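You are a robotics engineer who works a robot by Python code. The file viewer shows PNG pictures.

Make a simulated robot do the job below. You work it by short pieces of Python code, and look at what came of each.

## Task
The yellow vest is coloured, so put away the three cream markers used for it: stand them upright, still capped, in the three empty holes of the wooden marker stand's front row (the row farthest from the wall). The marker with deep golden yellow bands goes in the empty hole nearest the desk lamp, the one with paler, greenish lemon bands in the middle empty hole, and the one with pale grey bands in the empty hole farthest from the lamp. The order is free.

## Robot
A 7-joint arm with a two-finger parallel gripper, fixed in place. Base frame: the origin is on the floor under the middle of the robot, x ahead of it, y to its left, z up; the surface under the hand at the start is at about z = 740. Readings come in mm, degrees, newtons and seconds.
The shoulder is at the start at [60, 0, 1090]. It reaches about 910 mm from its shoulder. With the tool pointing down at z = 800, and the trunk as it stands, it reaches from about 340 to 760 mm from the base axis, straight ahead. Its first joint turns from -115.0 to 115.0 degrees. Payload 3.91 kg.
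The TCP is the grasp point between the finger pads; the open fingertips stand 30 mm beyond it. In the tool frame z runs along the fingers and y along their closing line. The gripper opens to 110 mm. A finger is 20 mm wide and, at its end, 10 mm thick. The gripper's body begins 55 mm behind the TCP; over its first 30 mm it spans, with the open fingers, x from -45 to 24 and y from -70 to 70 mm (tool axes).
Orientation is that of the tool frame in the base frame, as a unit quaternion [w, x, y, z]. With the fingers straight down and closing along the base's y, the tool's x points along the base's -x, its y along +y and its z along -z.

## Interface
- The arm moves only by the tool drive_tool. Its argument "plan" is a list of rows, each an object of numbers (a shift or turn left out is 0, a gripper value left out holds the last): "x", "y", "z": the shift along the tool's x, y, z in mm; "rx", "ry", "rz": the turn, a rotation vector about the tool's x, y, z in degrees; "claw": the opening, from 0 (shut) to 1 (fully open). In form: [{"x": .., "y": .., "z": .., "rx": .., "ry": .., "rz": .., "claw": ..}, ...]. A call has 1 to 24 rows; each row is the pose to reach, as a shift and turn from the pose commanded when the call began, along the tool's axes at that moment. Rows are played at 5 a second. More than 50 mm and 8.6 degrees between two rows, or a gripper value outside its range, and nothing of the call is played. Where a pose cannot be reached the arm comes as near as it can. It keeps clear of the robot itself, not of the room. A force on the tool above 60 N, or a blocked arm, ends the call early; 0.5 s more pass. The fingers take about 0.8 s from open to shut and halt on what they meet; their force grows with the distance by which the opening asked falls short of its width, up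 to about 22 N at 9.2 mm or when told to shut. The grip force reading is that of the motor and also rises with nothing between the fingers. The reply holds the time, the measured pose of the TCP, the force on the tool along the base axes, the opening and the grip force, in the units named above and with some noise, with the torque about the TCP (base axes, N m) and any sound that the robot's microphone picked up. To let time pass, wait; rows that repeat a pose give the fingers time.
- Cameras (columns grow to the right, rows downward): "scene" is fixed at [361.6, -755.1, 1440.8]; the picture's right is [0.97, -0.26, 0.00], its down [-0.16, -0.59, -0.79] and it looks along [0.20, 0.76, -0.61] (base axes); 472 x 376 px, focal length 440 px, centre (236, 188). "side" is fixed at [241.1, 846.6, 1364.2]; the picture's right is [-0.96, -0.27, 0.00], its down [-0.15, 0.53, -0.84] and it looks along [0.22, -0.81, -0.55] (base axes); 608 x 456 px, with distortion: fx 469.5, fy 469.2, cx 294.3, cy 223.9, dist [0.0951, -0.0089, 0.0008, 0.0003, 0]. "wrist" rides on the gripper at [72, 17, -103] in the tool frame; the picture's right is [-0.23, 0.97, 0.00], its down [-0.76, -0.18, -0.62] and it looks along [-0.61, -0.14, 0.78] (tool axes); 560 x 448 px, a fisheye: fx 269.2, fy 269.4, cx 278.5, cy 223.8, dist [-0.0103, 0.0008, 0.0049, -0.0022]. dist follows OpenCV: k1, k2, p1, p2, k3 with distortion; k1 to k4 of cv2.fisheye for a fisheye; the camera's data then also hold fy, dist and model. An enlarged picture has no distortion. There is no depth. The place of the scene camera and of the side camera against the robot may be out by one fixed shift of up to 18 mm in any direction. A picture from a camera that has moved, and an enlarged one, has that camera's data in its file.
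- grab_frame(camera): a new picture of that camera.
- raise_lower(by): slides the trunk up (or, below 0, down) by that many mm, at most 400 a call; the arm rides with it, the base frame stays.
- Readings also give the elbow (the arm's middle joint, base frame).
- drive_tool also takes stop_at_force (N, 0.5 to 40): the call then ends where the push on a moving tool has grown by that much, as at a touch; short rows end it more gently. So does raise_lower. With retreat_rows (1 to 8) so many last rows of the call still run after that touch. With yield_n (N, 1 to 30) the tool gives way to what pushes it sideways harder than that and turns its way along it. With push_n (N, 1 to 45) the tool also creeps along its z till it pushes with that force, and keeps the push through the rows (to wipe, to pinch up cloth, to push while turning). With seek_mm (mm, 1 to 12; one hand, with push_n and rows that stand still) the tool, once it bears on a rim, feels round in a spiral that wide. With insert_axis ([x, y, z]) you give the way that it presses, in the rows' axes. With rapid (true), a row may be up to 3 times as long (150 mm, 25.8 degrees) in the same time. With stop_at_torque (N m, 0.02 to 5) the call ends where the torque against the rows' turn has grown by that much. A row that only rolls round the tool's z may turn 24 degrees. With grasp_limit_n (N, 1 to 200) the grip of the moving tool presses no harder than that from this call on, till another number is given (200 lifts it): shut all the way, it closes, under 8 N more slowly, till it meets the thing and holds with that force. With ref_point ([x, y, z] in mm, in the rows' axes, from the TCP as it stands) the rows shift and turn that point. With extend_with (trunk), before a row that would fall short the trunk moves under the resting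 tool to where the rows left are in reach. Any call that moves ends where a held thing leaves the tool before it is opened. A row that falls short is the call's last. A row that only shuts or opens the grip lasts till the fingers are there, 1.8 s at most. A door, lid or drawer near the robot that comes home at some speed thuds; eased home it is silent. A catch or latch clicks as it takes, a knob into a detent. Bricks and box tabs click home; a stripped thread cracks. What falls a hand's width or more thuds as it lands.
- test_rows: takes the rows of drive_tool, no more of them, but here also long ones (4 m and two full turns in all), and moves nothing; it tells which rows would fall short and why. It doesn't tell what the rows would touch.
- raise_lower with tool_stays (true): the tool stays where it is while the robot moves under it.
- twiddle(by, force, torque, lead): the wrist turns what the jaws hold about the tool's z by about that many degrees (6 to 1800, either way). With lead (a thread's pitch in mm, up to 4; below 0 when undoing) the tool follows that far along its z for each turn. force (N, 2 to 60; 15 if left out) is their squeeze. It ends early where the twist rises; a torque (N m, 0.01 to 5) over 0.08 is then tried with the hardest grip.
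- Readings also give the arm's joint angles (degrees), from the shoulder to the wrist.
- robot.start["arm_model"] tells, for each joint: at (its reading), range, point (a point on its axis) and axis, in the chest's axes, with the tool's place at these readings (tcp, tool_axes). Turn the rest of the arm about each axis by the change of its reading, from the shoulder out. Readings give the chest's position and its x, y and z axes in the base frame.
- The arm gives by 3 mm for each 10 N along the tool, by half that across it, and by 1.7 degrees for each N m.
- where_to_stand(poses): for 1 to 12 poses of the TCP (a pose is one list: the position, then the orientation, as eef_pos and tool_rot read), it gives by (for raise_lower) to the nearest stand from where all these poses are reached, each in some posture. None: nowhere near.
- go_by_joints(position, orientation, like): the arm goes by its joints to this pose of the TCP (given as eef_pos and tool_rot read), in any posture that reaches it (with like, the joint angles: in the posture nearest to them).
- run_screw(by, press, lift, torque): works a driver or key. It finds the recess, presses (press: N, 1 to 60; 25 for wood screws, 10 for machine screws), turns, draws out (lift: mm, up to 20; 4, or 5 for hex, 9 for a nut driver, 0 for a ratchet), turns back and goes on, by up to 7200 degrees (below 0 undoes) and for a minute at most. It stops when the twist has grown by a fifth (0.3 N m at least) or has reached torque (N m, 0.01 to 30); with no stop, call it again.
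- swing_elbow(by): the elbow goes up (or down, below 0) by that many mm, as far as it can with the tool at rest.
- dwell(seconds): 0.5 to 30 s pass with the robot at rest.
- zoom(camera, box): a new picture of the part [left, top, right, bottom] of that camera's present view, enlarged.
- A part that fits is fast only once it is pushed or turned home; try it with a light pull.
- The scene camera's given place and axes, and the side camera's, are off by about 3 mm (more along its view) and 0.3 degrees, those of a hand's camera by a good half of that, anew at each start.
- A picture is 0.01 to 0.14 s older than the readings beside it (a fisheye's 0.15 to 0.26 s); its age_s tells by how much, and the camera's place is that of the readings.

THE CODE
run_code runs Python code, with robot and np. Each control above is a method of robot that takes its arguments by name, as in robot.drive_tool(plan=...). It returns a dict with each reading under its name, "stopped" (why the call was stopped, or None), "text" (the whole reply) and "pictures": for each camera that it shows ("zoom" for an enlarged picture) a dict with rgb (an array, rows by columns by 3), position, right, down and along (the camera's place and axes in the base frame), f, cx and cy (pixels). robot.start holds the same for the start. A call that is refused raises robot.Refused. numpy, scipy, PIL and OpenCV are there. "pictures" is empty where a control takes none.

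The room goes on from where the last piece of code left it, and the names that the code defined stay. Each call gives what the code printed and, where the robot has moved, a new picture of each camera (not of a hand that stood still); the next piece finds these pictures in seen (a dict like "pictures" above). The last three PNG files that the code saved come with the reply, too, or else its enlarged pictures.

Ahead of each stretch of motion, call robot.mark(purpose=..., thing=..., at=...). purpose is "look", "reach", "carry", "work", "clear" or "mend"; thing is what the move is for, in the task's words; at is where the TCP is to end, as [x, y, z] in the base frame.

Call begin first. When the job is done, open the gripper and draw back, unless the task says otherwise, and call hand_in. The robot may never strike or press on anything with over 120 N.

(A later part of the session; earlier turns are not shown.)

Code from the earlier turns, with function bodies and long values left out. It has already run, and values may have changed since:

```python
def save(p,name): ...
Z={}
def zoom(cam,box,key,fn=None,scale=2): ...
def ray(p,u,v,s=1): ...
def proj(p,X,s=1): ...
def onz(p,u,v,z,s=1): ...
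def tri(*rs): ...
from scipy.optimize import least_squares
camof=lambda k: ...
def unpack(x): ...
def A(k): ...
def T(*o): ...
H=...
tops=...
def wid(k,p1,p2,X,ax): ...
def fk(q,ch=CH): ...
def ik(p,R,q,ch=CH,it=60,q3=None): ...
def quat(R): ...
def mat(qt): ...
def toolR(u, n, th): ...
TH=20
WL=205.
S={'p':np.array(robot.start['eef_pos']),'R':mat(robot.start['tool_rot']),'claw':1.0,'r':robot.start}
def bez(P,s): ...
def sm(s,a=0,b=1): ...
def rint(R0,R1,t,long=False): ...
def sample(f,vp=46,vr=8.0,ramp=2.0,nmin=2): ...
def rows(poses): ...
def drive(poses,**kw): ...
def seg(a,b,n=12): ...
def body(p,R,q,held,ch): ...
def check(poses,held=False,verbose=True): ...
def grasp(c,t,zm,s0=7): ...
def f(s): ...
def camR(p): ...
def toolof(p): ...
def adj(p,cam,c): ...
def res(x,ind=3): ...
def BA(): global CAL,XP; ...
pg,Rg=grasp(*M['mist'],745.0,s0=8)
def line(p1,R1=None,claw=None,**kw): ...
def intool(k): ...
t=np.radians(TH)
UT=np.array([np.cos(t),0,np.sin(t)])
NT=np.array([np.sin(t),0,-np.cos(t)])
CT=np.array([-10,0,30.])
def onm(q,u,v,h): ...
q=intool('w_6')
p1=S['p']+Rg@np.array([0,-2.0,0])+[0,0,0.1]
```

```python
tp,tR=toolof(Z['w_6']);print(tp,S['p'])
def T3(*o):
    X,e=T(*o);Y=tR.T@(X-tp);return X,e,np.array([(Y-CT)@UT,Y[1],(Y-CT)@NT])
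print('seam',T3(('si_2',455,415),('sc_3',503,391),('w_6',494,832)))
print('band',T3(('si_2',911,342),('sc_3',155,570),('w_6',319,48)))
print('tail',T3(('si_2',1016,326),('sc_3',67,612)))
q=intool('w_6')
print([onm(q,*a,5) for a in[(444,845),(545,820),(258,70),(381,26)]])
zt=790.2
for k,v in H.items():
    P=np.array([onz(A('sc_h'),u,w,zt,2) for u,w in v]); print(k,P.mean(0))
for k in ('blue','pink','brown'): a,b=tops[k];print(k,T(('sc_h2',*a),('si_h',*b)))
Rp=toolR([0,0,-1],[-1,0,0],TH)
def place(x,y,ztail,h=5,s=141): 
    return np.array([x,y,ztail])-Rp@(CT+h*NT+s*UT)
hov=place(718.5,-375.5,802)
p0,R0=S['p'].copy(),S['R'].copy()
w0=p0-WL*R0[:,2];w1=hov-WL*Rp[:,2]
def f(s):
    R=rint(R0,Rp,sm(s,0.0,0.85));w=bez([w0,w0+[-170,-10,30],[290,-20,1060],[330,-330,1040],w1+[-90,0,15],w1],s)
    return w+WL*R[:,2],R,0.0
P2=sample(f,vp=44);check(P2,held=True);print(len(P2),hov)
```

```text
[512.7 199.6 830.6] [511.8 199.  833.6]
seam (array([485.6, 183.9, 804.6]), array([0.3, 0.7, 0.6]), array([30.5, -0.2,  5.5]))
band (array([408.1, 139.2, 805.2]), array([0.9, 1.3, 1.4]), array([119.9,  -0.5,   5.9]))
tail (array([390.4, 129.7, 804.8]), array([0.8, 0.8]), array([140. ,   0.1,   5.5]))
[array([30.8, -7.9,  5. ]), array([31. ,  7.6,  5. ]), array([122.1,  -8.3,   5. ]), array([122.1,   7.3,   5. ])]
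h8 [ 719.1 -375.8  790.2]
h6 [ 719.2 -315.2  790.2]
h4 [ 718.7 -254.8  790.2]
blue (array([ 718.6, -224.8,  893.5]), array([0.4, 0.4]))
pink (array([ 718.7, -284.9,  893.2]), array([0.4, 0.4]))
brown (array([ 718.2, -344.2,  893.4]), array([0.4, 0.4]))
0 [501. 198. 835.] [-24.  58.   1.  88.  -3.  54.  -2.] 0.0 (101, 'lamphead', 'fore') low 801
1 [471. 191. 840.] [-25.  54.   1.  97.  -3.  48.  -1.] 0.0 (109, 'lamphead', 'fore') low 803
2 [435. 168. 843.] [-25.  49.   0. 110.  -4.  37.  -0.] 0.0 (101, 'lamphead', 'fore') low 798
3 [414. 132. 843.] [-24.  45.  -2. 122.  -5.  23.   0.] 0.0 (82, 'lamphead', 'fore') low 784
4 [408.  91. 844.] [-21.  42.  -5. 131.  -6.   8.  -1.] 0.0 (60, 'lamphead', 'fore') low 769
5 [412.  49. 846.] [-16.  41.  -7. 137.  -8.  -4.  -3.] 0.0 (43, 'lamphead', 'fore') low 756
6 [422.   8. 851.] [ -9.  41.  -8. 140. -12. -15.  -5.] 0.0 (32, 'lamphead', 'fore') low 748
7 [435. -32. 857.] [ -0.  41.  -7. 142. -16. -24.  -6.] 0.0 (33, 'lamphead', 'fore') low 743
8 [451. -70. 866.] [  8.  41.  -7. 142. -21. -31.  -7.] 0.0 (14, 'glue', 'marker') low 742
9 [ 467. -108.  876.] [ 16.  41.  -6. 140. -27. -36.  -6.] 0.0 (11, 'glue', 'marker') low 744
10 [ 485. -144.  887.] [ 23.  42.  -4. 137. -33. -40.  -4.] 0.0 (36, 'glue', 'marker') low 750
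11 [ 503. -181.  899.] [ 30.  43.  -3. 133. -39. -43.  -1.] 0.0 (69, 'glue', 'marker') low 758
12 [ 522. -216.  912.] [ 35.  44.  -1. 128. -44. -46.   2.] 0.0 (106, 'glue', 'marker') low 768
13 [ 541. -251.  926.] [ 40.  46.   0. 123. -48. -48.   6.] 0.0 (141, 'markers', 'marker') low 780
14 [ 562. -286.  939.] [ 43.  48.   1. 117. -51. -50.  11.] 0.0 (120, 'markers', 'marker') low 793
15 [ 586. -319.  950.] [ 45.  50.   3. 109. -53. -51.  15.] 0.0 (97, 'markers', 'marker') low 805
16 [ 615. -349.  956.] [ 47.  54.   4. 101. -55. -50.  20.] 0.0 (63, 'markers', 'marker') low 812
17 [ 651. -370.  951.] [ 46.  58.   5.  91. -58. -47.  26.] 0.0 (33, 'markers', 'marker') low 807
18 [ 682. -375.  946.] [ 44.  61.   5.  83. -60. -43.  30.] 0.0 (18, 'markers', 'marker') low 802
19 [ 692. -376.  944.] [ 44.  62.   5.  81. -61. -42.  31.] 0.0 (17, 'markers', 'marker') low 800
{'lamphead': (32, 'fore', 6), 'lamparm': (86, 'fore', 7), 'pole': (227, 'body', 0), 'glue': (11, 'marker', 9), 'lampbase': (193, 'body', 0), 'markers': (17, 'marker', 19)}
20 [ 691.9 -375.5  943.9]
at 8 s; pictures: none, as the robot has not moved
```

```python
def f(s):
    R=rint(R0,Rp,sm(s,0.0,0.85));w=bez([w0,w0+[-170,0,70],[250,40,1150],[290,-330,1110],w1+[-100,0,25],w1],s)
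    return w+WL*R[:,2],R,0.0
P2=sample(f,vp=44);check(P2,held=True);print(len(P2),hov)
print(robot.test_rows(plan=rows(P2))['text'])
```

```text
0 [502. 199. 838.] [-24.  58.   1.  88.  -3.  54.  -2.] 0.0 (102, 'lamphead', 'fore') low 803
1 [473. 195. 850.] [-25.  53.   1.  96.  -3.  50.  -1.] 0.0 (112, 'lamphead', 'fore') low 813
2 [436. 181. 865.] [-26.  47.   1. 108.  -3.  41.   1.] 0.0 (112, 'lamphead', 'fore') low 821
3 [408. 153. 878.] [-26.  40.  -1. 121.  -4.  29.   2.] 0.0 (100, 'lamphead', 'fore') low 821
4 [395. 116. 888.] [-25.  35.  -4. 131.  -6.  16.   2.] 0.0 (82, 'lamphead', 'fore') low 815
5 [394.  77. 897.] [-22.  32.  -7. 139.  -8.   5.   1.] 0.0 (68, 'lamphead', 'fore') low 809
6 [400.  37. 905.] [-15.  30.  -9. 144. -10.  -6.  -2.] 0.0 (61, 'lamphead', 'fore') low 804
7 [410.  -3. 914.] [ -6.  29.  -8. 147. -14. -16.  -4.] 0.0 (63, 'lamphead', 'fore') low 801
8 [424. -42. 923.] [  3.  28.  -7. 147. -20. -23.  -4.] 5.9 (68, 'lamphead', 'fore') low 801
9 [439. -80. 933.] [ 13.  29.  -5. 147. -27. -29.  -3.] 0.0 (59, 'glue', 'marker') low 803
10 [ 455. -118.  943.] [ 21.  30.  -4. 144. -34. -35.  -1.] 0.0 (53, 'glue', 'marker') low 806
11 [ 473. -155.  952.] [ 28.  32.  -3. 141. -41. -39.   2.] 0.0 (63, 'glue', 'marker') low 811
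12 [ 491. -192.  961.] [ 34.  34.  -2. 136. -46. -43.   5.] 0.0 (88, 'glue', 'marker') low 817
13 [ 511. -229.  970.] [ 38.  36.  -1. 131. -50. -46.   9.] 0.0 (114, 'lamphead', 'body') low 824
14 [ 532. -264.  976.] [ 42.  39.  -0. 124. -52. -49.  12.] 0.0 (139, 'lamphead', 'body') low 831
15 [ 556. -299.  981.] [ 44.  43.   1. 117. -54. -51.  16.] 0.0 (129, 'markers', 'marker') low 835
16 [ 584. -331.  980.] [ 46.  47.   2. 109. -55. -52.  20.] 0.0 (96, 'markers', 'marker') low 836
17 [ 616. -357.  971.] [ 46.  52.   2. 100. -57. -51.  23.] 0.0 (62, 'markers', 'marker') low 828
18 [ 652. -371.  956.] [ 45.  57.   3.  90. -59. -47.  27.] 0.0 (33, 'markers', 'marker') low 813
19 [ 682. -375.  947.] [ 43.  61.   3.  83. -60. -44.  31.] 0.0 (18, 'markers', 'marker') low 803
20 [ 692. -376.  944.] [ 42.  62.   4.  81. -60. -43.  32.] 0.0 (17, 'markers', 'marker') low 800
{'lamphead': (61, 'fore', 6), 'lamparm': (121, 'fore', 7), 'pole': (227, 'body', 0), 'glue': (53, 'marker', 10), 'lampbase': (194, 'body', 0), 'markers': (17, 'marker', 20)}
21 [ 691.9 -375.5  943.9]
would fall short: row 9 (row 9: joint 4 at its end (1 is at the shoulder); short by 31.0 mm and 5.0 degrees; another posture of the arm reaches the last pose; with extend_with the robot looks for a place from which the rows are in reach)
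at 8 s; pictures: scene, wrist, side
```

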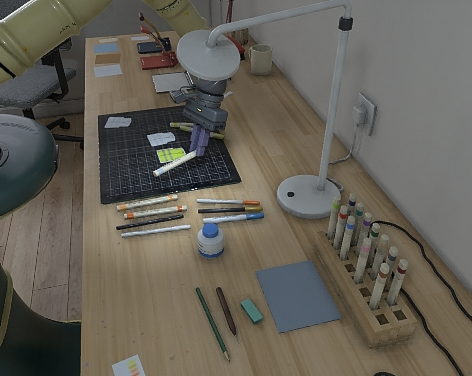

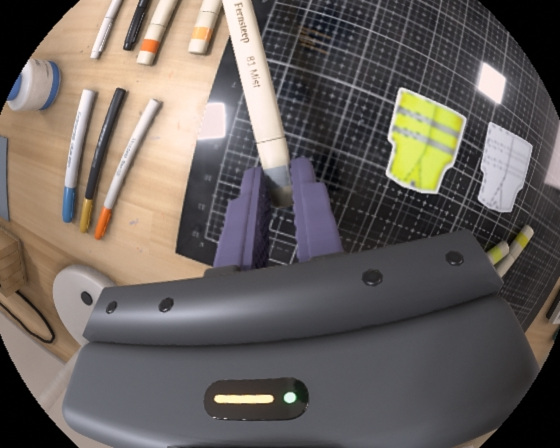

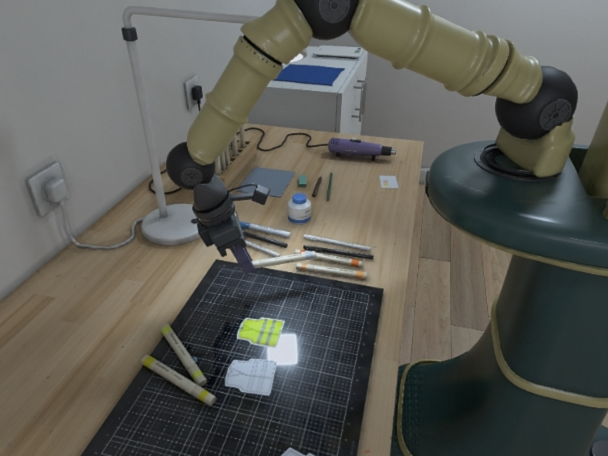

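```python
def f(s):
    R=rint(R0,Rp,sm(s,0.0,0.85));w=bez([w0,w0+[-160,0,70],[300,40,1150],[315,-330,1110],w1+[-100,0,25],w1],s)
    return w+WL*R[:,2],R,0.0
P2=sample(f,vp=44);check(P2,held=True);print(len(P2),hov)
print(robot.test_rows(plan=rows(P2))['text'])
```

```text
0 [502. 199. 838.] [-24.  58.   1.  88.  -3.  54.  -2.] 0.0 (102, 'lamphead', 'fore') low 804
1 [473. 194. 851.] [-25.  53.   1.  97.  -3.  49.  -1.] 0.0 (112, 'lamphead', 'fore') low 814
2 [438. 176. 868.] [-26.  46.   0. 109.  -3.  40.   0.] 0.0 (108, 'lamphead', 'fore') low 822
3 [418. 142. 881.] [-25.  40.  -2. 122.  -4.  27.   1.] 0.0 (88, 'lamphead', 'fore') low 819
4 [413. 103. 891.] [-22.  35.  -5. 130.  -6.  15.   1.] 0.0 (65, 'lamphead', 'fore') low 813
5 [418.  63. 900.] [-18.  32.  -7. 137.  -8.   4.  -1.] 0.0 (46, 'lamphead', 'fore') low 807
6 [428.  22. 909.] [-10.  30.  -6. 141. -11.  -6.  -4.] 0.0 (37, 'lamphead', 'fore') low 803
7 [441. -18. 918.] [ -0.  29.  -4. 143. -15. -15.  -6.] 0.0 (41, 'lamphead', 'fore') low 801
8 [455. -58. 927.] [ 10.  29.  -2. 143. -21. -22.  -5.] 0.0 (48, 'glue', 'marker') low 801
9 [471. -97. 937.] [ 20.  30.   0. 141. -28. -27.  -4.] 0.0 (36, 'glue', 'marker') low 804
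10 [ 487. -136.  947.] [ 28.  32.   2. 139. -34. -32.  -2.] 0.0 (44, 'glue', 'marker') low 808
11 [ 504. -174.  957.] [ 35.  34.   4. 135. -40. -36.   2.] 0.0 (72, 'glue', 'marker') low 814
12 [ 522. -212.  966.] [ 40.  36.   5. 130. -45. -40.   5.] 0.0 (100, 'lamphead', 'body') low 821
13 [ 541. -250.  974.] [ 45.  39.   7. 124. -49. -43.   8.] 0.0 (126, 'lamphead', 'body') low 828
14 [ 562. -288.  979.] [ 48.  43.   8. 118. -53. -46.  12.] 0.0 (124, 'markers', 'marker') low 834
15 [ 586. -323.  981.] [ 50.  47.   9. 110. -55. -47.  16.] 0.0 (96, 'markers', 'marker') low 836
16 [ 616. -353.  973.] [ 51.  52.  10. 101. -57. -47.  20.] 0.0 (61, 'markers', 'marker') low 830
17 [ 651. -371.  957.] [ 49.  58.  10.  91. -60. -43.  24.] 0.0 (33, 'markers', 'marker') low 814
18 [ 682. -375.  947.] [ 47.  61.  10.  84. -61. -40.  27.] 0.0 (18, 'markers', 'marker') low 803
19 [ 692. -376.  944.] [ 47.  62.  11.  81. -62. -39.  28.] 0.0 (17, 'markers', 'marker') low 800
{'lamphead': (37, 'fore', 6), 'lamparm': (99, 'fore', 7), 'pole': (227, 'body', 0), 'glue': (36, 'marker', 9), 'lampbase': (195, 'body', 0), 'markers': (17, 'marker', 19)}
20 [ 691.9 -375.5  943.9]
every row is in reach
at 8 s; pictures: scene, wrist, side
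```

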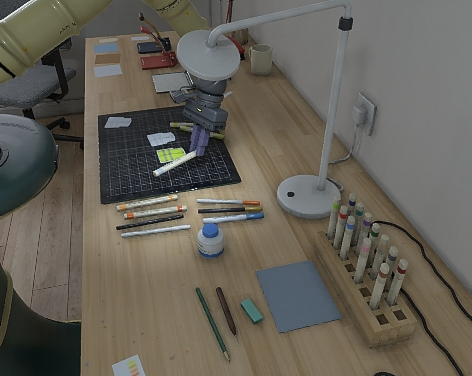

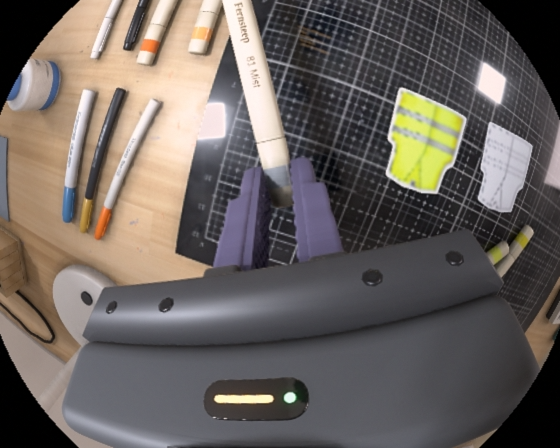

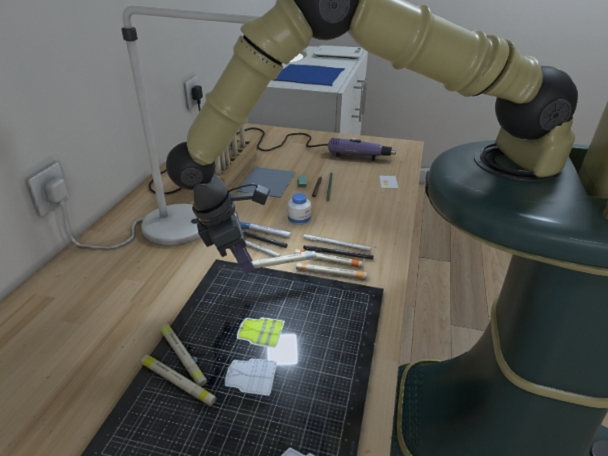

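```python
hov=place(718.5,-375.8,804);w1=hov-WL*Rp[:,2]
P2=sample(f,vp=39,ramp=2.5);print(len(P2))
r=drive(P2)
zoom('scene',[345,240,425,335],'sc_4');zoom('side',[215,100,275,160],'si_4');zoom('wrist',[160,0,380,220],'w_7')
```

```text
23
time_s: 13.1
eef_pos: [692.1, -378.5, 943.9]
tool_rot: [0.572, 0.003, 0.82, 0.001]
ft_force: [0.1, 1.1, -0.2]
ft_torque: [-0.01, -0.01, -0.01]
finger_gap: 13.7
grip_force: 21.7
joint angles: [45.7, 62.4, 8.9, 80.6, -62.2, -40.1, 30.1]
elbow: [315.0, -255.0, 1235.9]
joints allow a turn about the tool's z of: [350.0, -280.0]
trunk travel left (down, up): [-675.0, 315.0]
chest position: [-0.2, 1.1, 1088.8]
chest axes: [[1.0, -0.0009, -0.0003], [0.0009, 1.0, 0.0001], [0.0003, -0.0001, 1.0]]
err [ 0.2 -2.7 -2. ] [ 0.3  0.2 -0.2]
sc_4 (376, 472, 3) 1741.6 -353.7 -205.8
si_4 (454, 608, 3) 3583.6 678.8 940.5
w_7 (560, 560, 3) 462.0 305.0 566.4
at 14 s; pictures: scene, wrist, side, sc_4.png, si_4.png, w_7.png
```

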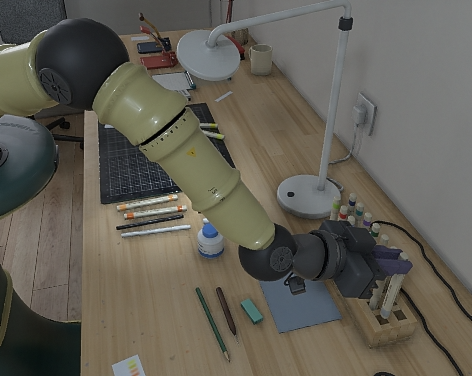

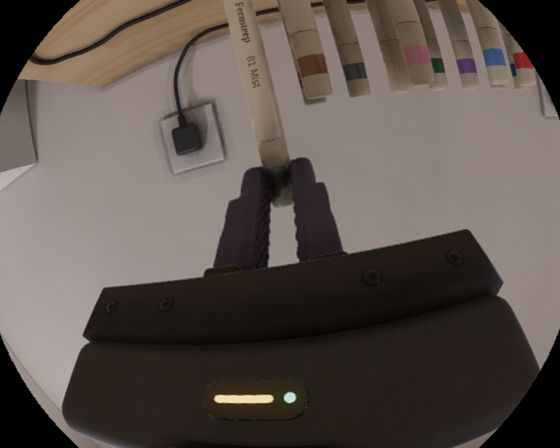

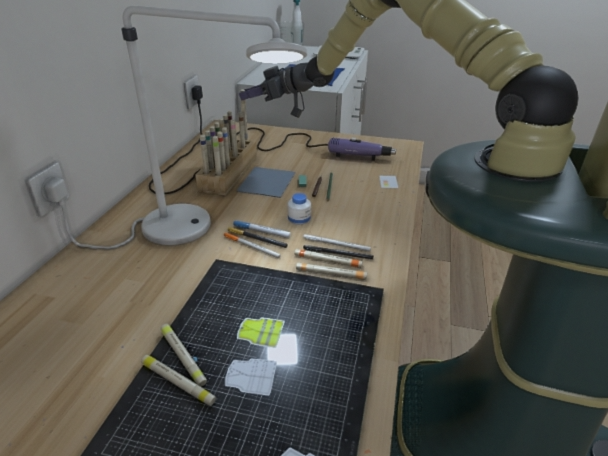

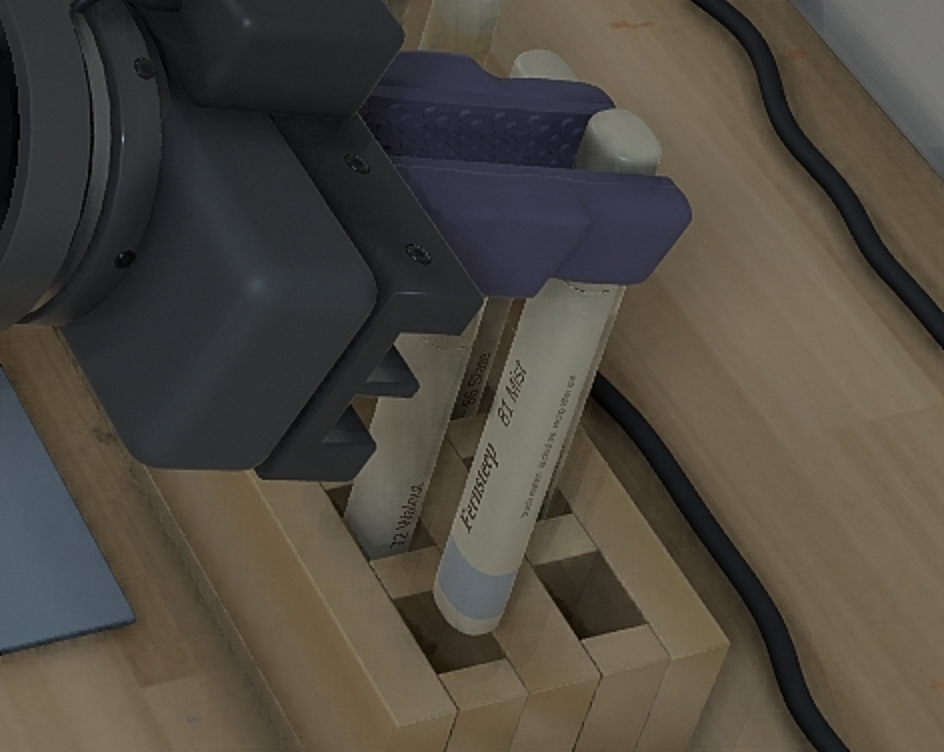

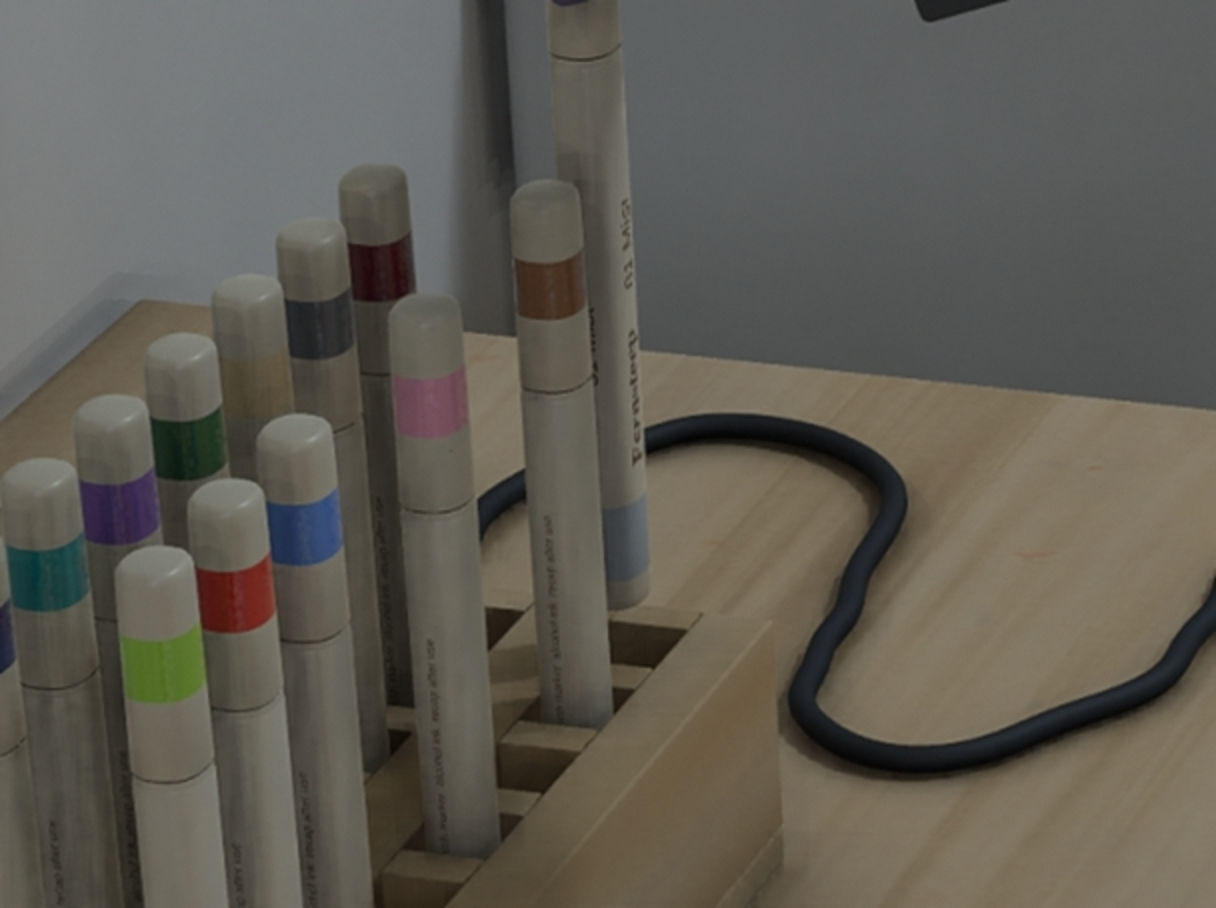

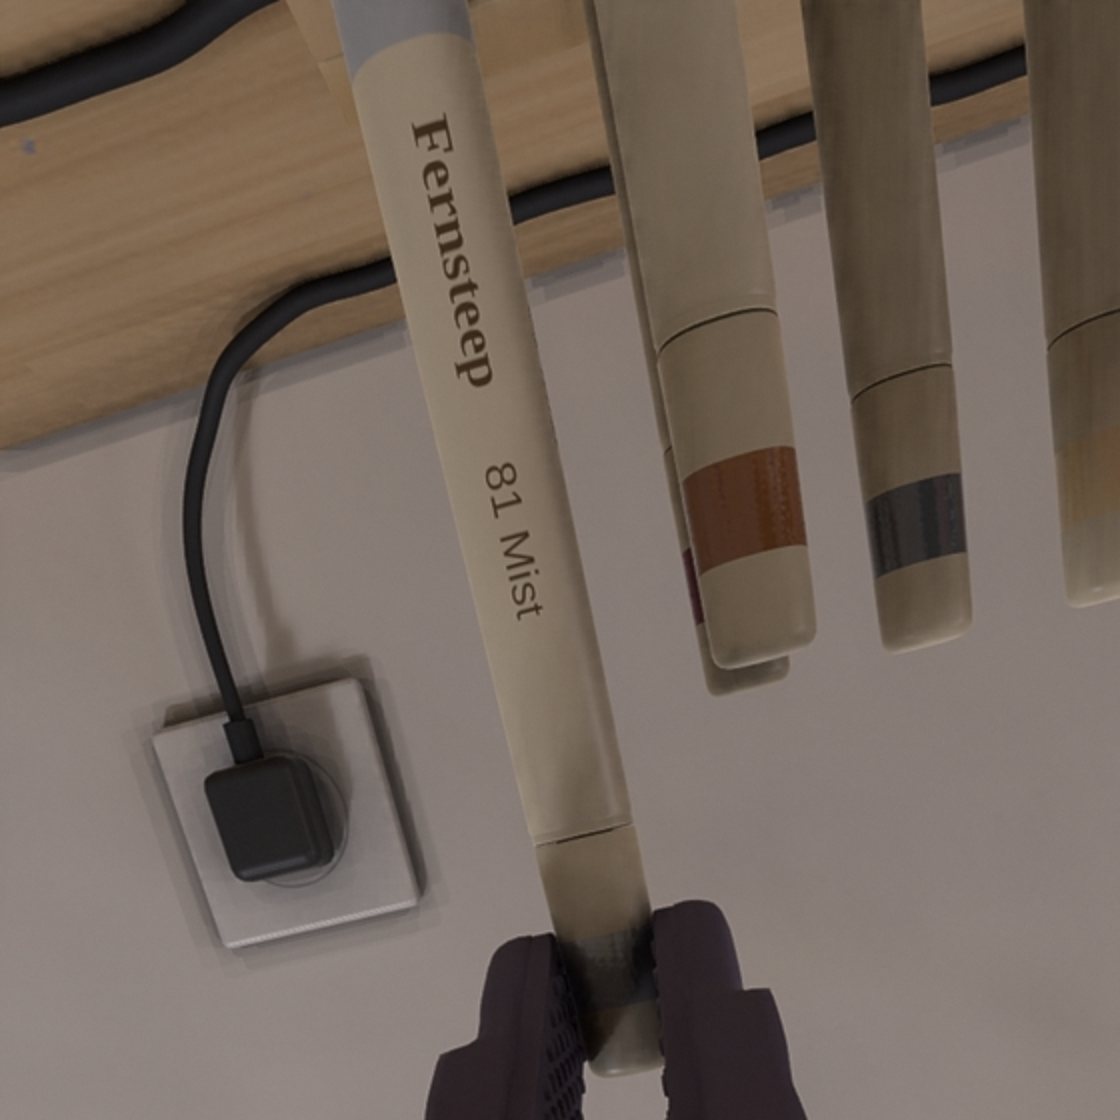

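```python
import PIL.ImageDraw as D
def secpts(X,ax=np.array([0,0,1.]),wy=np.array([0,1.,0]),a=6.0,b=7.75,n=2.7):
    t=np.linspace(0,2*np.pi,90);wx=np.cross(wy,ax)
    return np.array(X)+np.outer(a*np.sign(np.cos(t))*abs(np.cos(t))**(2/n),wx)+np.outer(b*np.sign(np.sin(t))*abs(np.sin(t))**(2/n),wy)
def fitaxis(edges,x0,zs=(800,900),lab=''):
    # edges: (key,u,v): silhouette points of an upright marker; fits xy at two heights
    def rr(x):
        a=np.r_[x[0:2],zs[0]];b=np.r_[x[2:4],zs[1]];ax=(b-a)/np.linalg.norm(b-a);out=[]
        for k,u,v in edges:
            o,d=ray(A(k),u,v,2);n=np.cross(d,ax);n/=np.linalg.norm(n);dist=(a-o)@n
            sup=((secpts([0,0,0],a=x[4],b=x[5]))@n).max()
            out.append(abs(dist)-sup)
        return np.r_[out,(x[4]-6)/2,(x[5]-7.75)/2,(x[0]-x[2])/30,(x[1]-x[3])/30]
    s=least_squares(rr,[x0[0],x0[1],x0[0],x0[1],6,7.75]);print(lab,'z',zs,s.x.round(2).tolist(),s.fun[:-4].round(1));return s.x
def axfit(pairs,zs=(800,900),lab=''):
    # pairs: (key,(u,v) left,(u,v) right)
    Am=[];b=[]
    for k,l,r_ in pairs:
        o,d1=ray(A(k),*l,2);_,d2=ray(A(k),*r_,2);d=d1+d2;n=np.cross(d,[0,0,1.]);n/=np.linalg.norm(n)
        tt=((np.array([718.,YG])-o[:2])@d[:2])/(d[:2]@d[:2]);z=o[2]+tt*d[2];w=(z-zs[0])/(zs[1]-zs[0])
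        Am.append(np.r_[(1-w)*n[:2],w*n[:2]]);b.append(n[:2]@o[:2])
    x=np.linalg.lstsq(np.array(Am),np.array(b),rcond=None)[0];print(lab,x,np.array(Am)@x-b);return x
e_sc=[('sc_4',436,580),('sc_4',524,300),('sc_4',505,611),('sc_4',624,291)]
e_si=[('si_4',650,570),('si_4',622,45),('si_4',550,50),('si_4',556,170)]
e_w=[('w_7',353,80),('w_7',536,845),('w_7',473,40),('w_7',633,824)]
fitaxis(e_sc+e_si,(718,-377),lab='mist fixed');fitaxis(e_sc+e_si+e_w,(718,-377),lab='mist all')
b_si=[('si_4',523,388),('si_4',594,383),('si_4',542,715),('si_4',612,710)]
b_sc=[('sc_h',449,202),('sc_h',512,222),('sc_h',385,400),('sc_h',452,425)]
b_w=[('w_7',659,350),('w_7',776,312),('w_7',596,5),('w_7',738,5)]
fitaxis(b_si+b_sc,(718,-345),lab='brown fixed');fitaxis(b_si+b_sc+b_w,(718,-345),lab='brown all');fitaxis(b_si+b_w,(718,-345),lab='brown side+wrist')
fitaxis(e_si+e_w,(718,-377),lab='mist side+wrist')
print('hole',np.mean([onz(A('sc_4'),u,v,790.2,2) for u,v in[(394,599),(459,584),(505,659),(438,674)]],0))
print(toolof(Z['w_7'])[0],S['p'])
```

```text
mist fixed z (800, 900) [721.39, -376.0, 721.06, -376.76, 6.02, 8.29] [-0.4  0.6 -0.3  0.5  0.  -0.1 -0.1  0. ]
mist all z (800, 900) [722.3, -374.15, 721.07, -374.57, 6.45, 7.65] [-0.9 -0.7  0.5  2.2  1.3  0.4 -1.1 -1.1 -1.1 -1.4  1.   0.9]
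brown fixed z (800, 900) [719.08, -346.38, 718.56, -347.08, 6.04, 7.11] [ 0.   0.1  0.1  0.1 -0.6 -0.6  0.4  0.3]
brown all z (800, 900) [719.18, -344.91, 718.66, -342.82, 5.88, 7.5] [-1.2  1.3 -0.4  0.7 -2.5  1.2 -0.3  0.9 -0.9  0.6 -1.3  1.8]
brown side+wrist z (800, 900) [717.69, -342.91, 717.04, -343.3, 6.01, 7.53] [-0.  -0.   0.   0.  -0.2 -0.3  0.2  0.2]
mist side+wrist z (800, 900) [720.09, -372.94, 719.71, -373.26, 6.13, 7.43] [ 0.   0.  -0.1  0.1  0.1 -0.1  0.  -0.1]
hole [ 719.  -375.8  790.2]
[ 694.1 -373.8  943.9] [ 691.9 -375.8  945.9]
at 14 s; pictures: none, as the robot has not moved
```

```python
print(toolof(seen['wrist'])[0])
for i in range(3):
    g=robot.grab_frame(camera='wrist');print(toolof(g['pictures']['wrist'])[0])
zoom('scene',[365,280,415,330],'sc_4');zoom('side',[225,100,265,155],'si_4');zoom('wrist',[160,0,380,220],'w_7');print(toolof(Z['w_7'])[0])
```

```text
[ 694.1 -373.8  943.9]
[ 694.1 -373.8  943.9]
[ 694.1 -373.8  943.9]
[ 694.1 -373.8  943.9]
sc_4 (376, 472, 3) 3309.0 -922.1 -691.8
si_4 (454, 608, 3) 3909.8 712.9 1026.1
w_7 (560, 560, 3) 462.0 305.0 566.4
[ 694.1 -373.8  943.9]
at 14 s; pictures: sc_4.png, si_4.png, w_7.png
```

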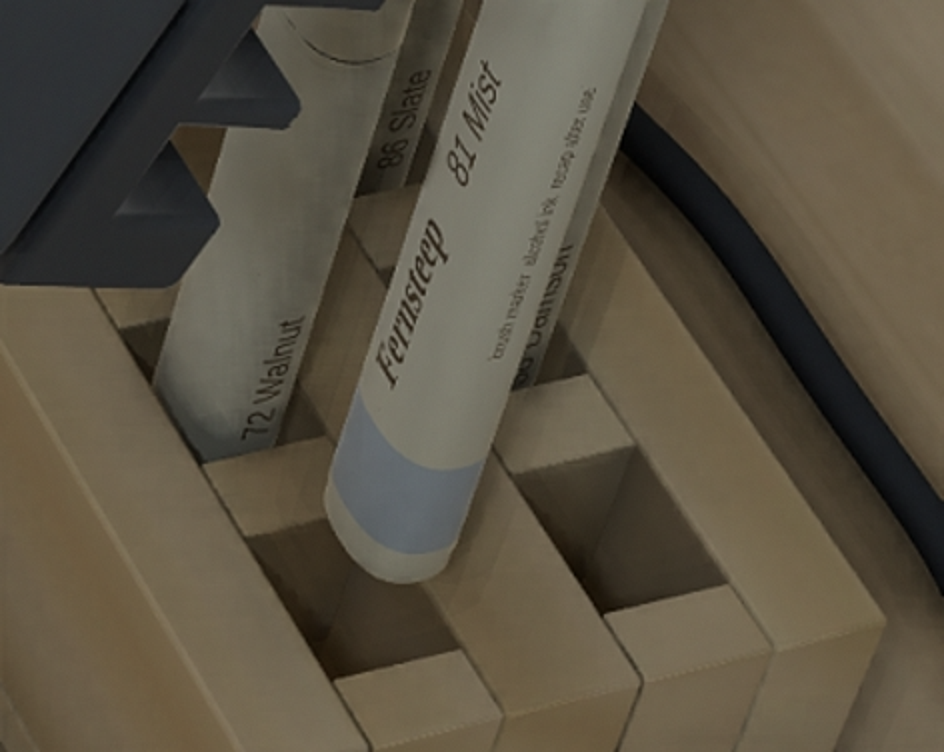

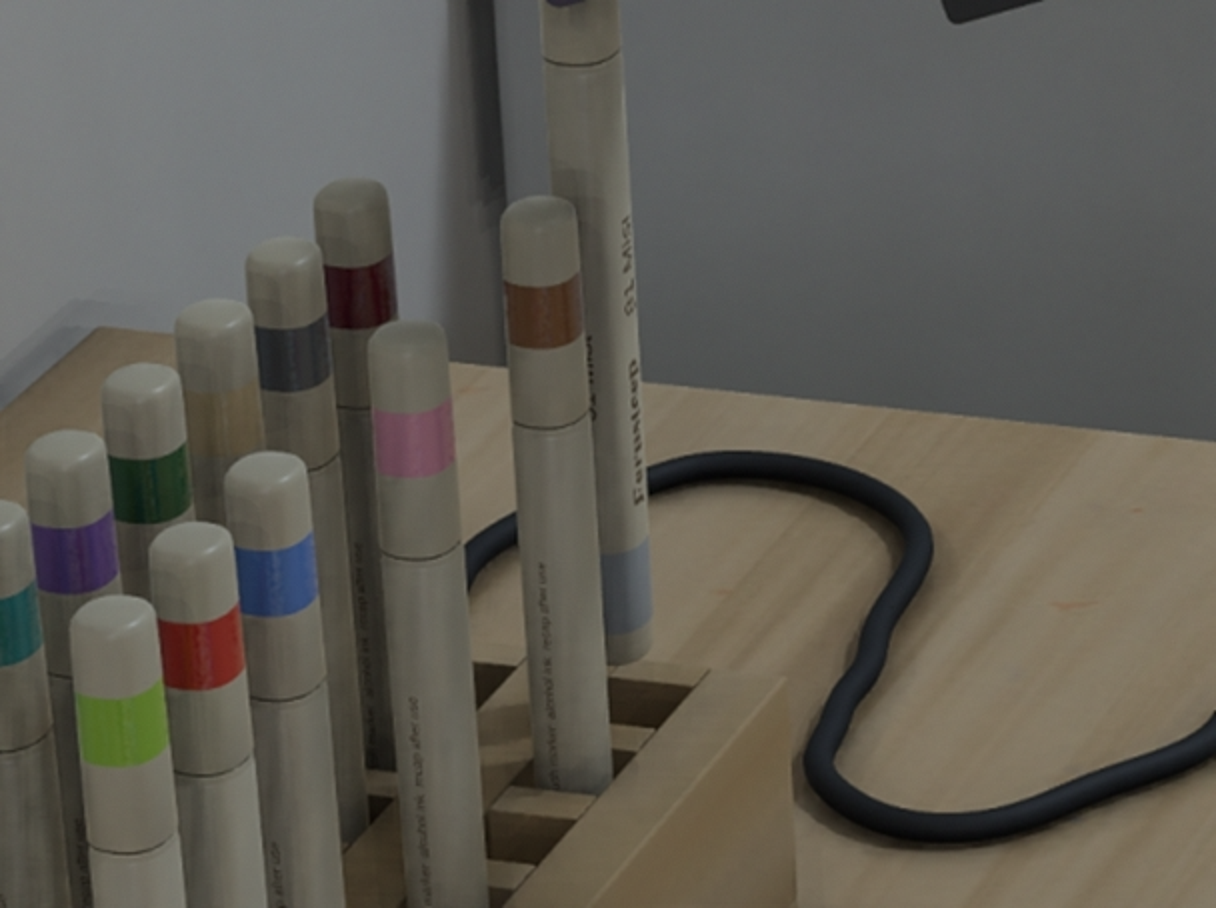

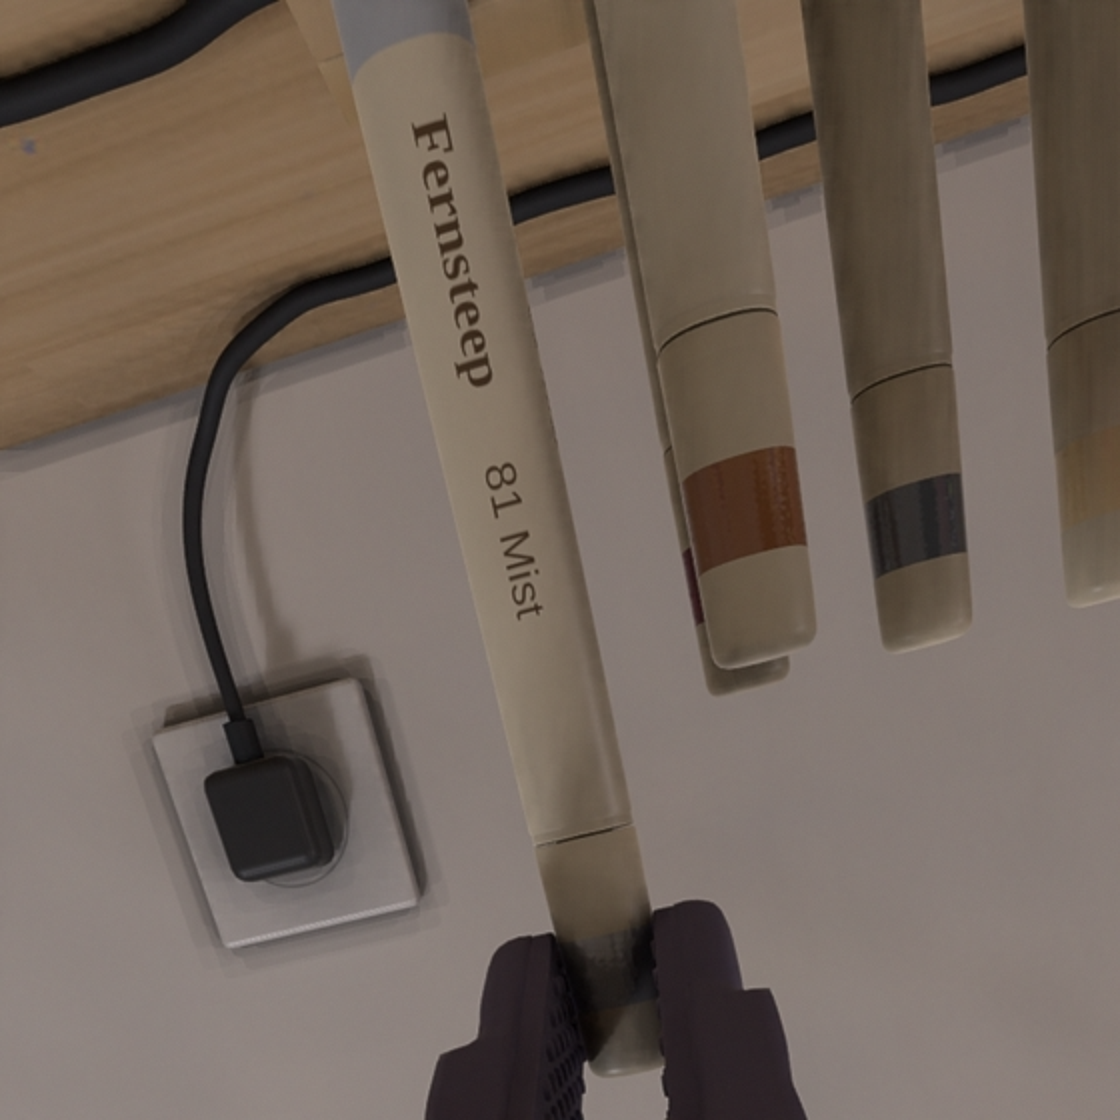

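```python
e_sc=[('sc_4',331,475),('sc_4',483,2),('sc_4',459,533),('sc_4',495,430)]
e_si=[('si_4',652,620),('si_4',621,50),('si_4',544,55),('si_4',551,185)]
b_si=[('si_4',513,420),('si_4',590,412),('si_4',535,780),('si_4',612,770)]
b_sc=[('sc_4',154,383),('sc_4',225,135),('sc_4',288,400),('sc_4',412,15)]
fitaxis(e_sc+e_si,(718,-377),lab='mist fixed');fitaxis(e_si+e_w,(718,-377),lab='mist s+w');fitaxis(e_sc+e_w,(718,-377),lab='mist sc+w')
fitaxis(b_si+b_sc,(718,-345),lab='brown fixed');fitaxis(b_si+b_w,(718,-345),lab='brown s+w');fitaxis(b_sc+b_w,(718,-345),lab='brown sc+w')
print('hole',np.mean([onz(A('sc_4'),u,v,790.2,2) for u,v in[(245,539),(462,649)]],0),np.mean([onz(A('sc_4'),u,v,790.2,2) for u,v in[(116,329),(329,435)]],0))
print(onz(A('sc_4'),245,539,790.2,2),onz(A('sc_4'),462,649,790.2,2),onz(A('sc_4'),334,679,790.2,2))
```

```text
mist fixed z (800, 900) [721.17, -375.33, 720.78, -375.35, 5.93, 7.53] [-0.1 -0.  -0.1 -0.   0.   0.  -0.1  0.1]
mist s+w z (800, 900) [720.25, -372.96, 719.96, -373.29, 5.97, 7.45] [ 0.  -0.  -0.1  0.1  0.1 -0.1  0.  -0.1]
mist sc+w z (800, 900) [723.14, -373.26, 722.49, -373.55, 5.92, 7.57] [-0.   0.  -0.   0.   0.1 -0.1  0.1 -0.1]
brown fixed z (800, 900) [719.02, -345.85, 718.75, -346.13, 6.0, 7.74] [-0.1 -0.1  0.1  0.1 -0.1  0.1 -0.1  0.1]
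brown s+w z (800, 900) [717.82, -342.9, 717.61, -343.24, 6.03, 7.54] [-0.1 -0.1  0.1  0.1 -0.2 -0.3  0.2  0.2]
brown sc+w z (800, 900) [721.98, -342.48, 721.81, -342.72, 6.07, 7.75] [-0.1  0.1 -0.1  0.1 -0.2 -0.3  0.2  0.3]
hole [ 719.  -376.   790.2] [ 719.  -345.6  790.2]
[ 710.8 -366.1  790.2] [ 727.2 -385.8  790.2] [ 711.1 -385.6  790.2]
at 14 s; pictures: none, as the robot has not moved
```

```python
def now():
    g=robot.grab_frame(camera='wrist');return toolof(g['pictures']['wrist'])
TGT=np.array([694.1-2.1,-373.8-0.2])
r=drive(line(S['p']+[-1.8,-0.2,-9],claw=0.0,vp=5,ramp=1),stop_at_force=3)
print(now()[0],TGT)
zoom('scene',[365,280,415,330],'sc_4');zoom('side',[225,100,265,155],'si_4');print(now()[0])
```

```text
time_s: 15.2
eef_pos: [690.6, -374.7, 934.9]
tool_rot: [0.573, 0.001, 0.819, 0.001]
ft_force: [0.9, 0.0, 0.4]
ft_torque: [0.0, 0.04, 0.02]
finger_gap: 13.7
grip_force: 21.9
joint angles: [45.8, 63.1, 8.8, 81.0, -61.4, -40.8, 28.7]
elbow: [317.2, -253.4, 1232.2]
joints allow a turn about the tool's z of: [350.0, -280.0]
trunk travel left (down, up): [-675.0, 315.0]
chest position: [-0.6, -0.0, 1088.7]
chest axes: [[1.0, 0.0003, -0.0001], [-0.0003, 1.0, 0.0], [0.0001, 0.0, 1.0]]
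err [ 0.5  1.3 -2. ] [ 0.2  0.  -0. ]
[ 690.4 -375.4  934.5] [ 692. -374.]
sc_4 (376, 472, 3) 3309.0 -922.1 -691.8
si_4 (454, 608, 3) 3909.8 712.9 1026.1
[ 690.4 -375.4  934.5]
at 15 s; pictures: scene, wrist, side, sc_4.png, si_4.png
```

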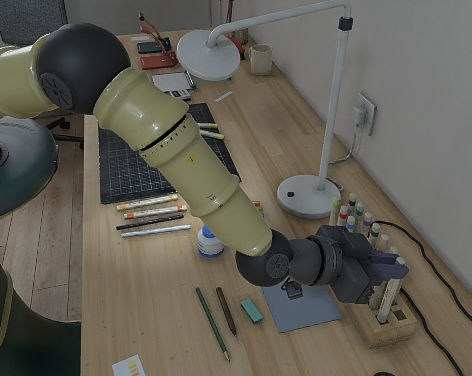

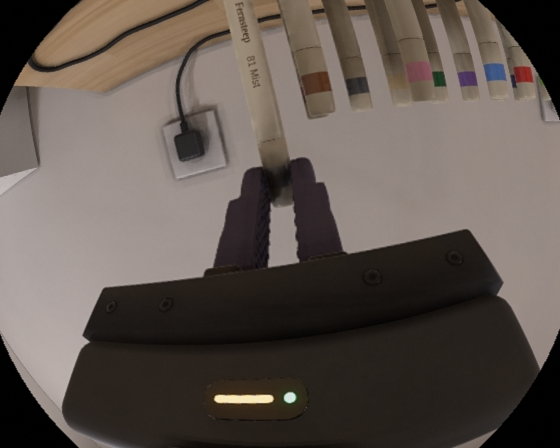

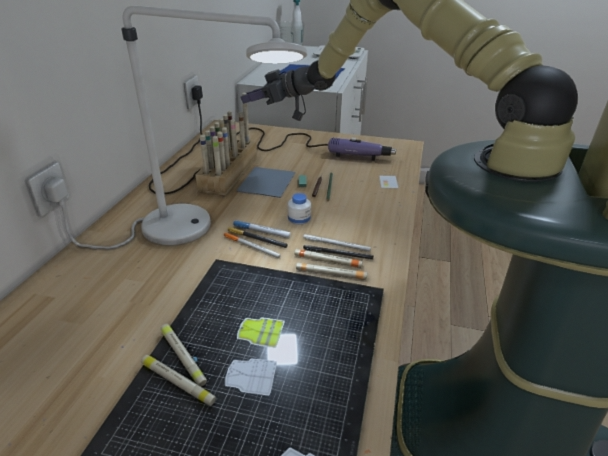

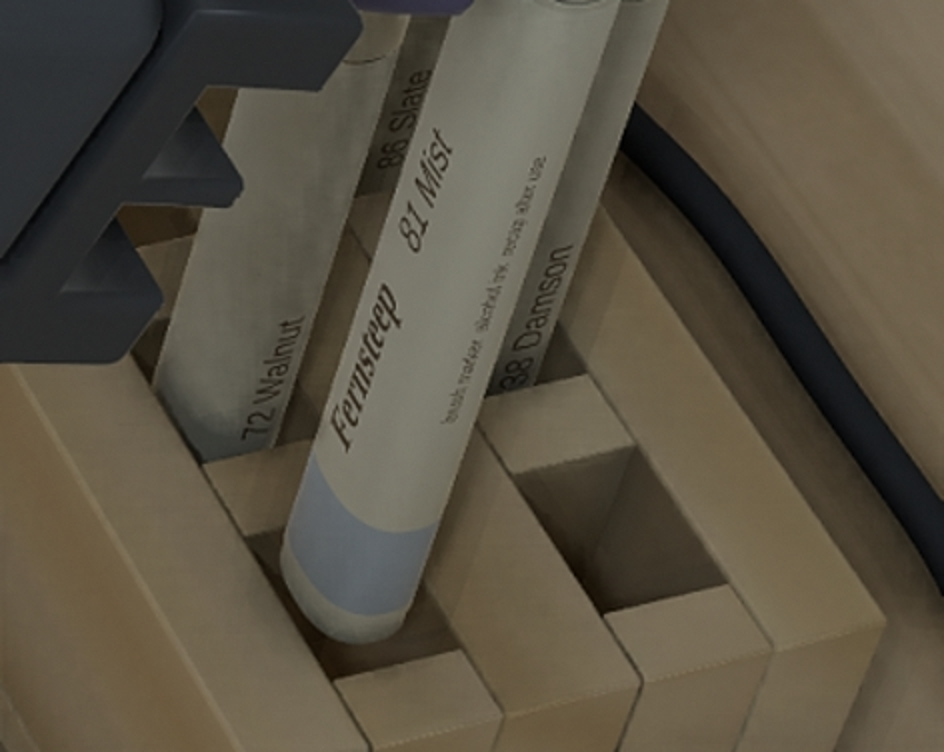

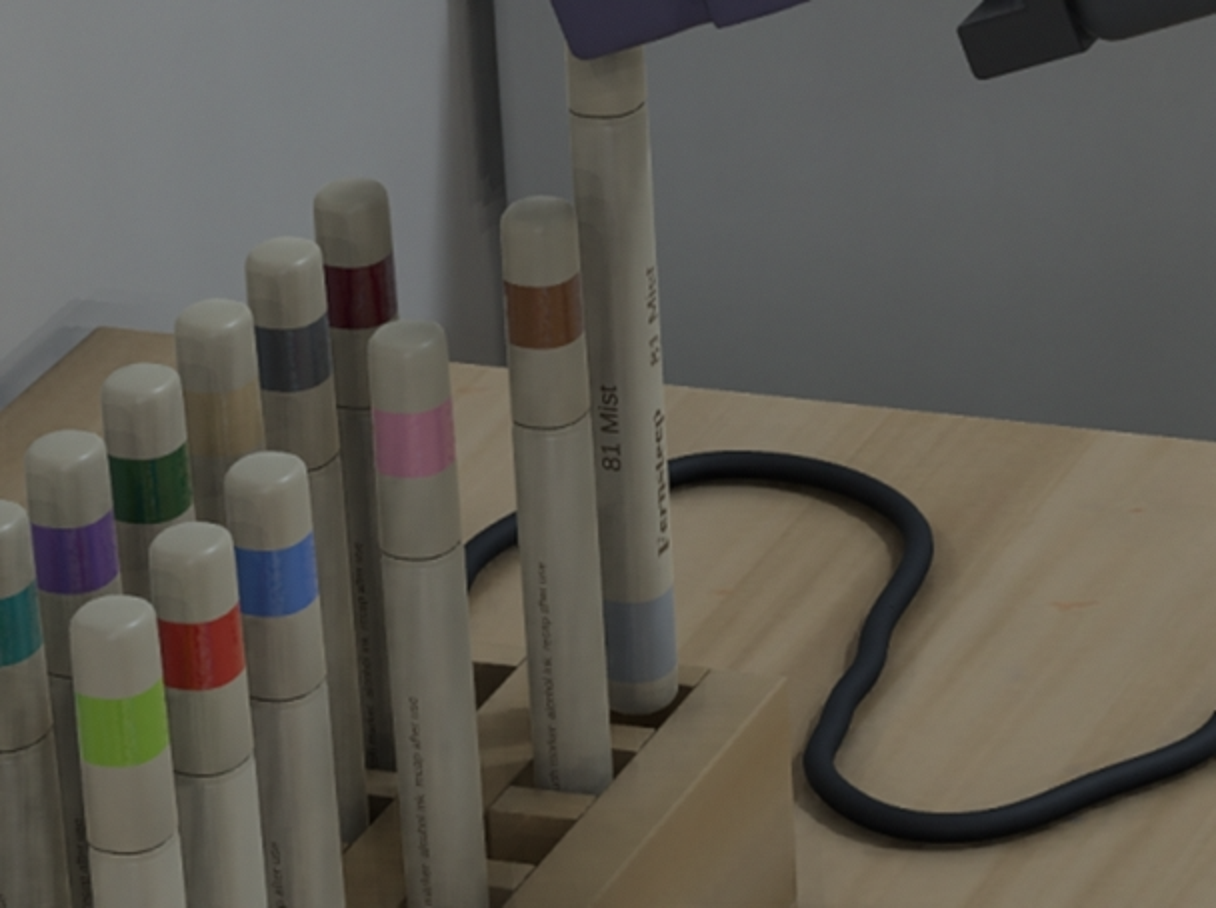

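```python
p0=S['p'].copy();dxy=np.array([1.3,1.2,0])
Ps=[(p0+dxy*min(1,(i+1)/1)+[0,0,-z],Rp,0.0) for i,z in enumerate([1.5,5,10,15,20,25,30,35,39,42,44.5,46.5,48,49.5])]
r=drive(Ps,stop_at_force=3)
print(now()[0])
zoom('scene',[350,255,425,335],'sc_5');zoom('side',[215,100,275,160],'si_5');zoom('wrist',[190,60,390,260],'w_8')
```

```text
time_s: 18.3
eef_pos: [690.2, -375.2, 889.9]
tool_rot: [0.573, 0.001, 0.819, 0.001]
ft_force: [0.4, -1.2, 1.2]
ft_torque: [0.01, -0.01, -0.01]
finger_gap: 13.7
grip_force: 22.0
joint angles: [45.4, 68.4, 8.3, 78.6, -59.1, -42.6, 25.2]
elbow: [326.9, -263.1, 1195.1]
joints allow a turn about the tool's z of: [350.0, -270.0]
trunk travel left (down, up): [-675.0, 315.0]
chest position: [-0.8, -0.0, 1088.7]
chest axes: [[1.0, 0.0001, 0.0], [-0.0001, 1.0, 0.0], [0.0, 0.0, 1.0]]
stopped in row 13: the force on the tool changed by as much as was asked; the commanded pose now lies on the row's line, as far along as the tool got
err [-1.2 -0.4  2.5] [ 0.2  0.  -0. ]
[ 690.2 -374.4  891.5]
sc_5 (376, 472, 3) 2068.1 -476.1 -314.9
si_5 (454, 608, 3) 3583.6 678.8 940.5
w_8 (560, 560, 3) 616.1 243.6 467.6
at 18 s; pictures: scene, wrist, side, sc_5.png, si_5.png, w_8.png
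```

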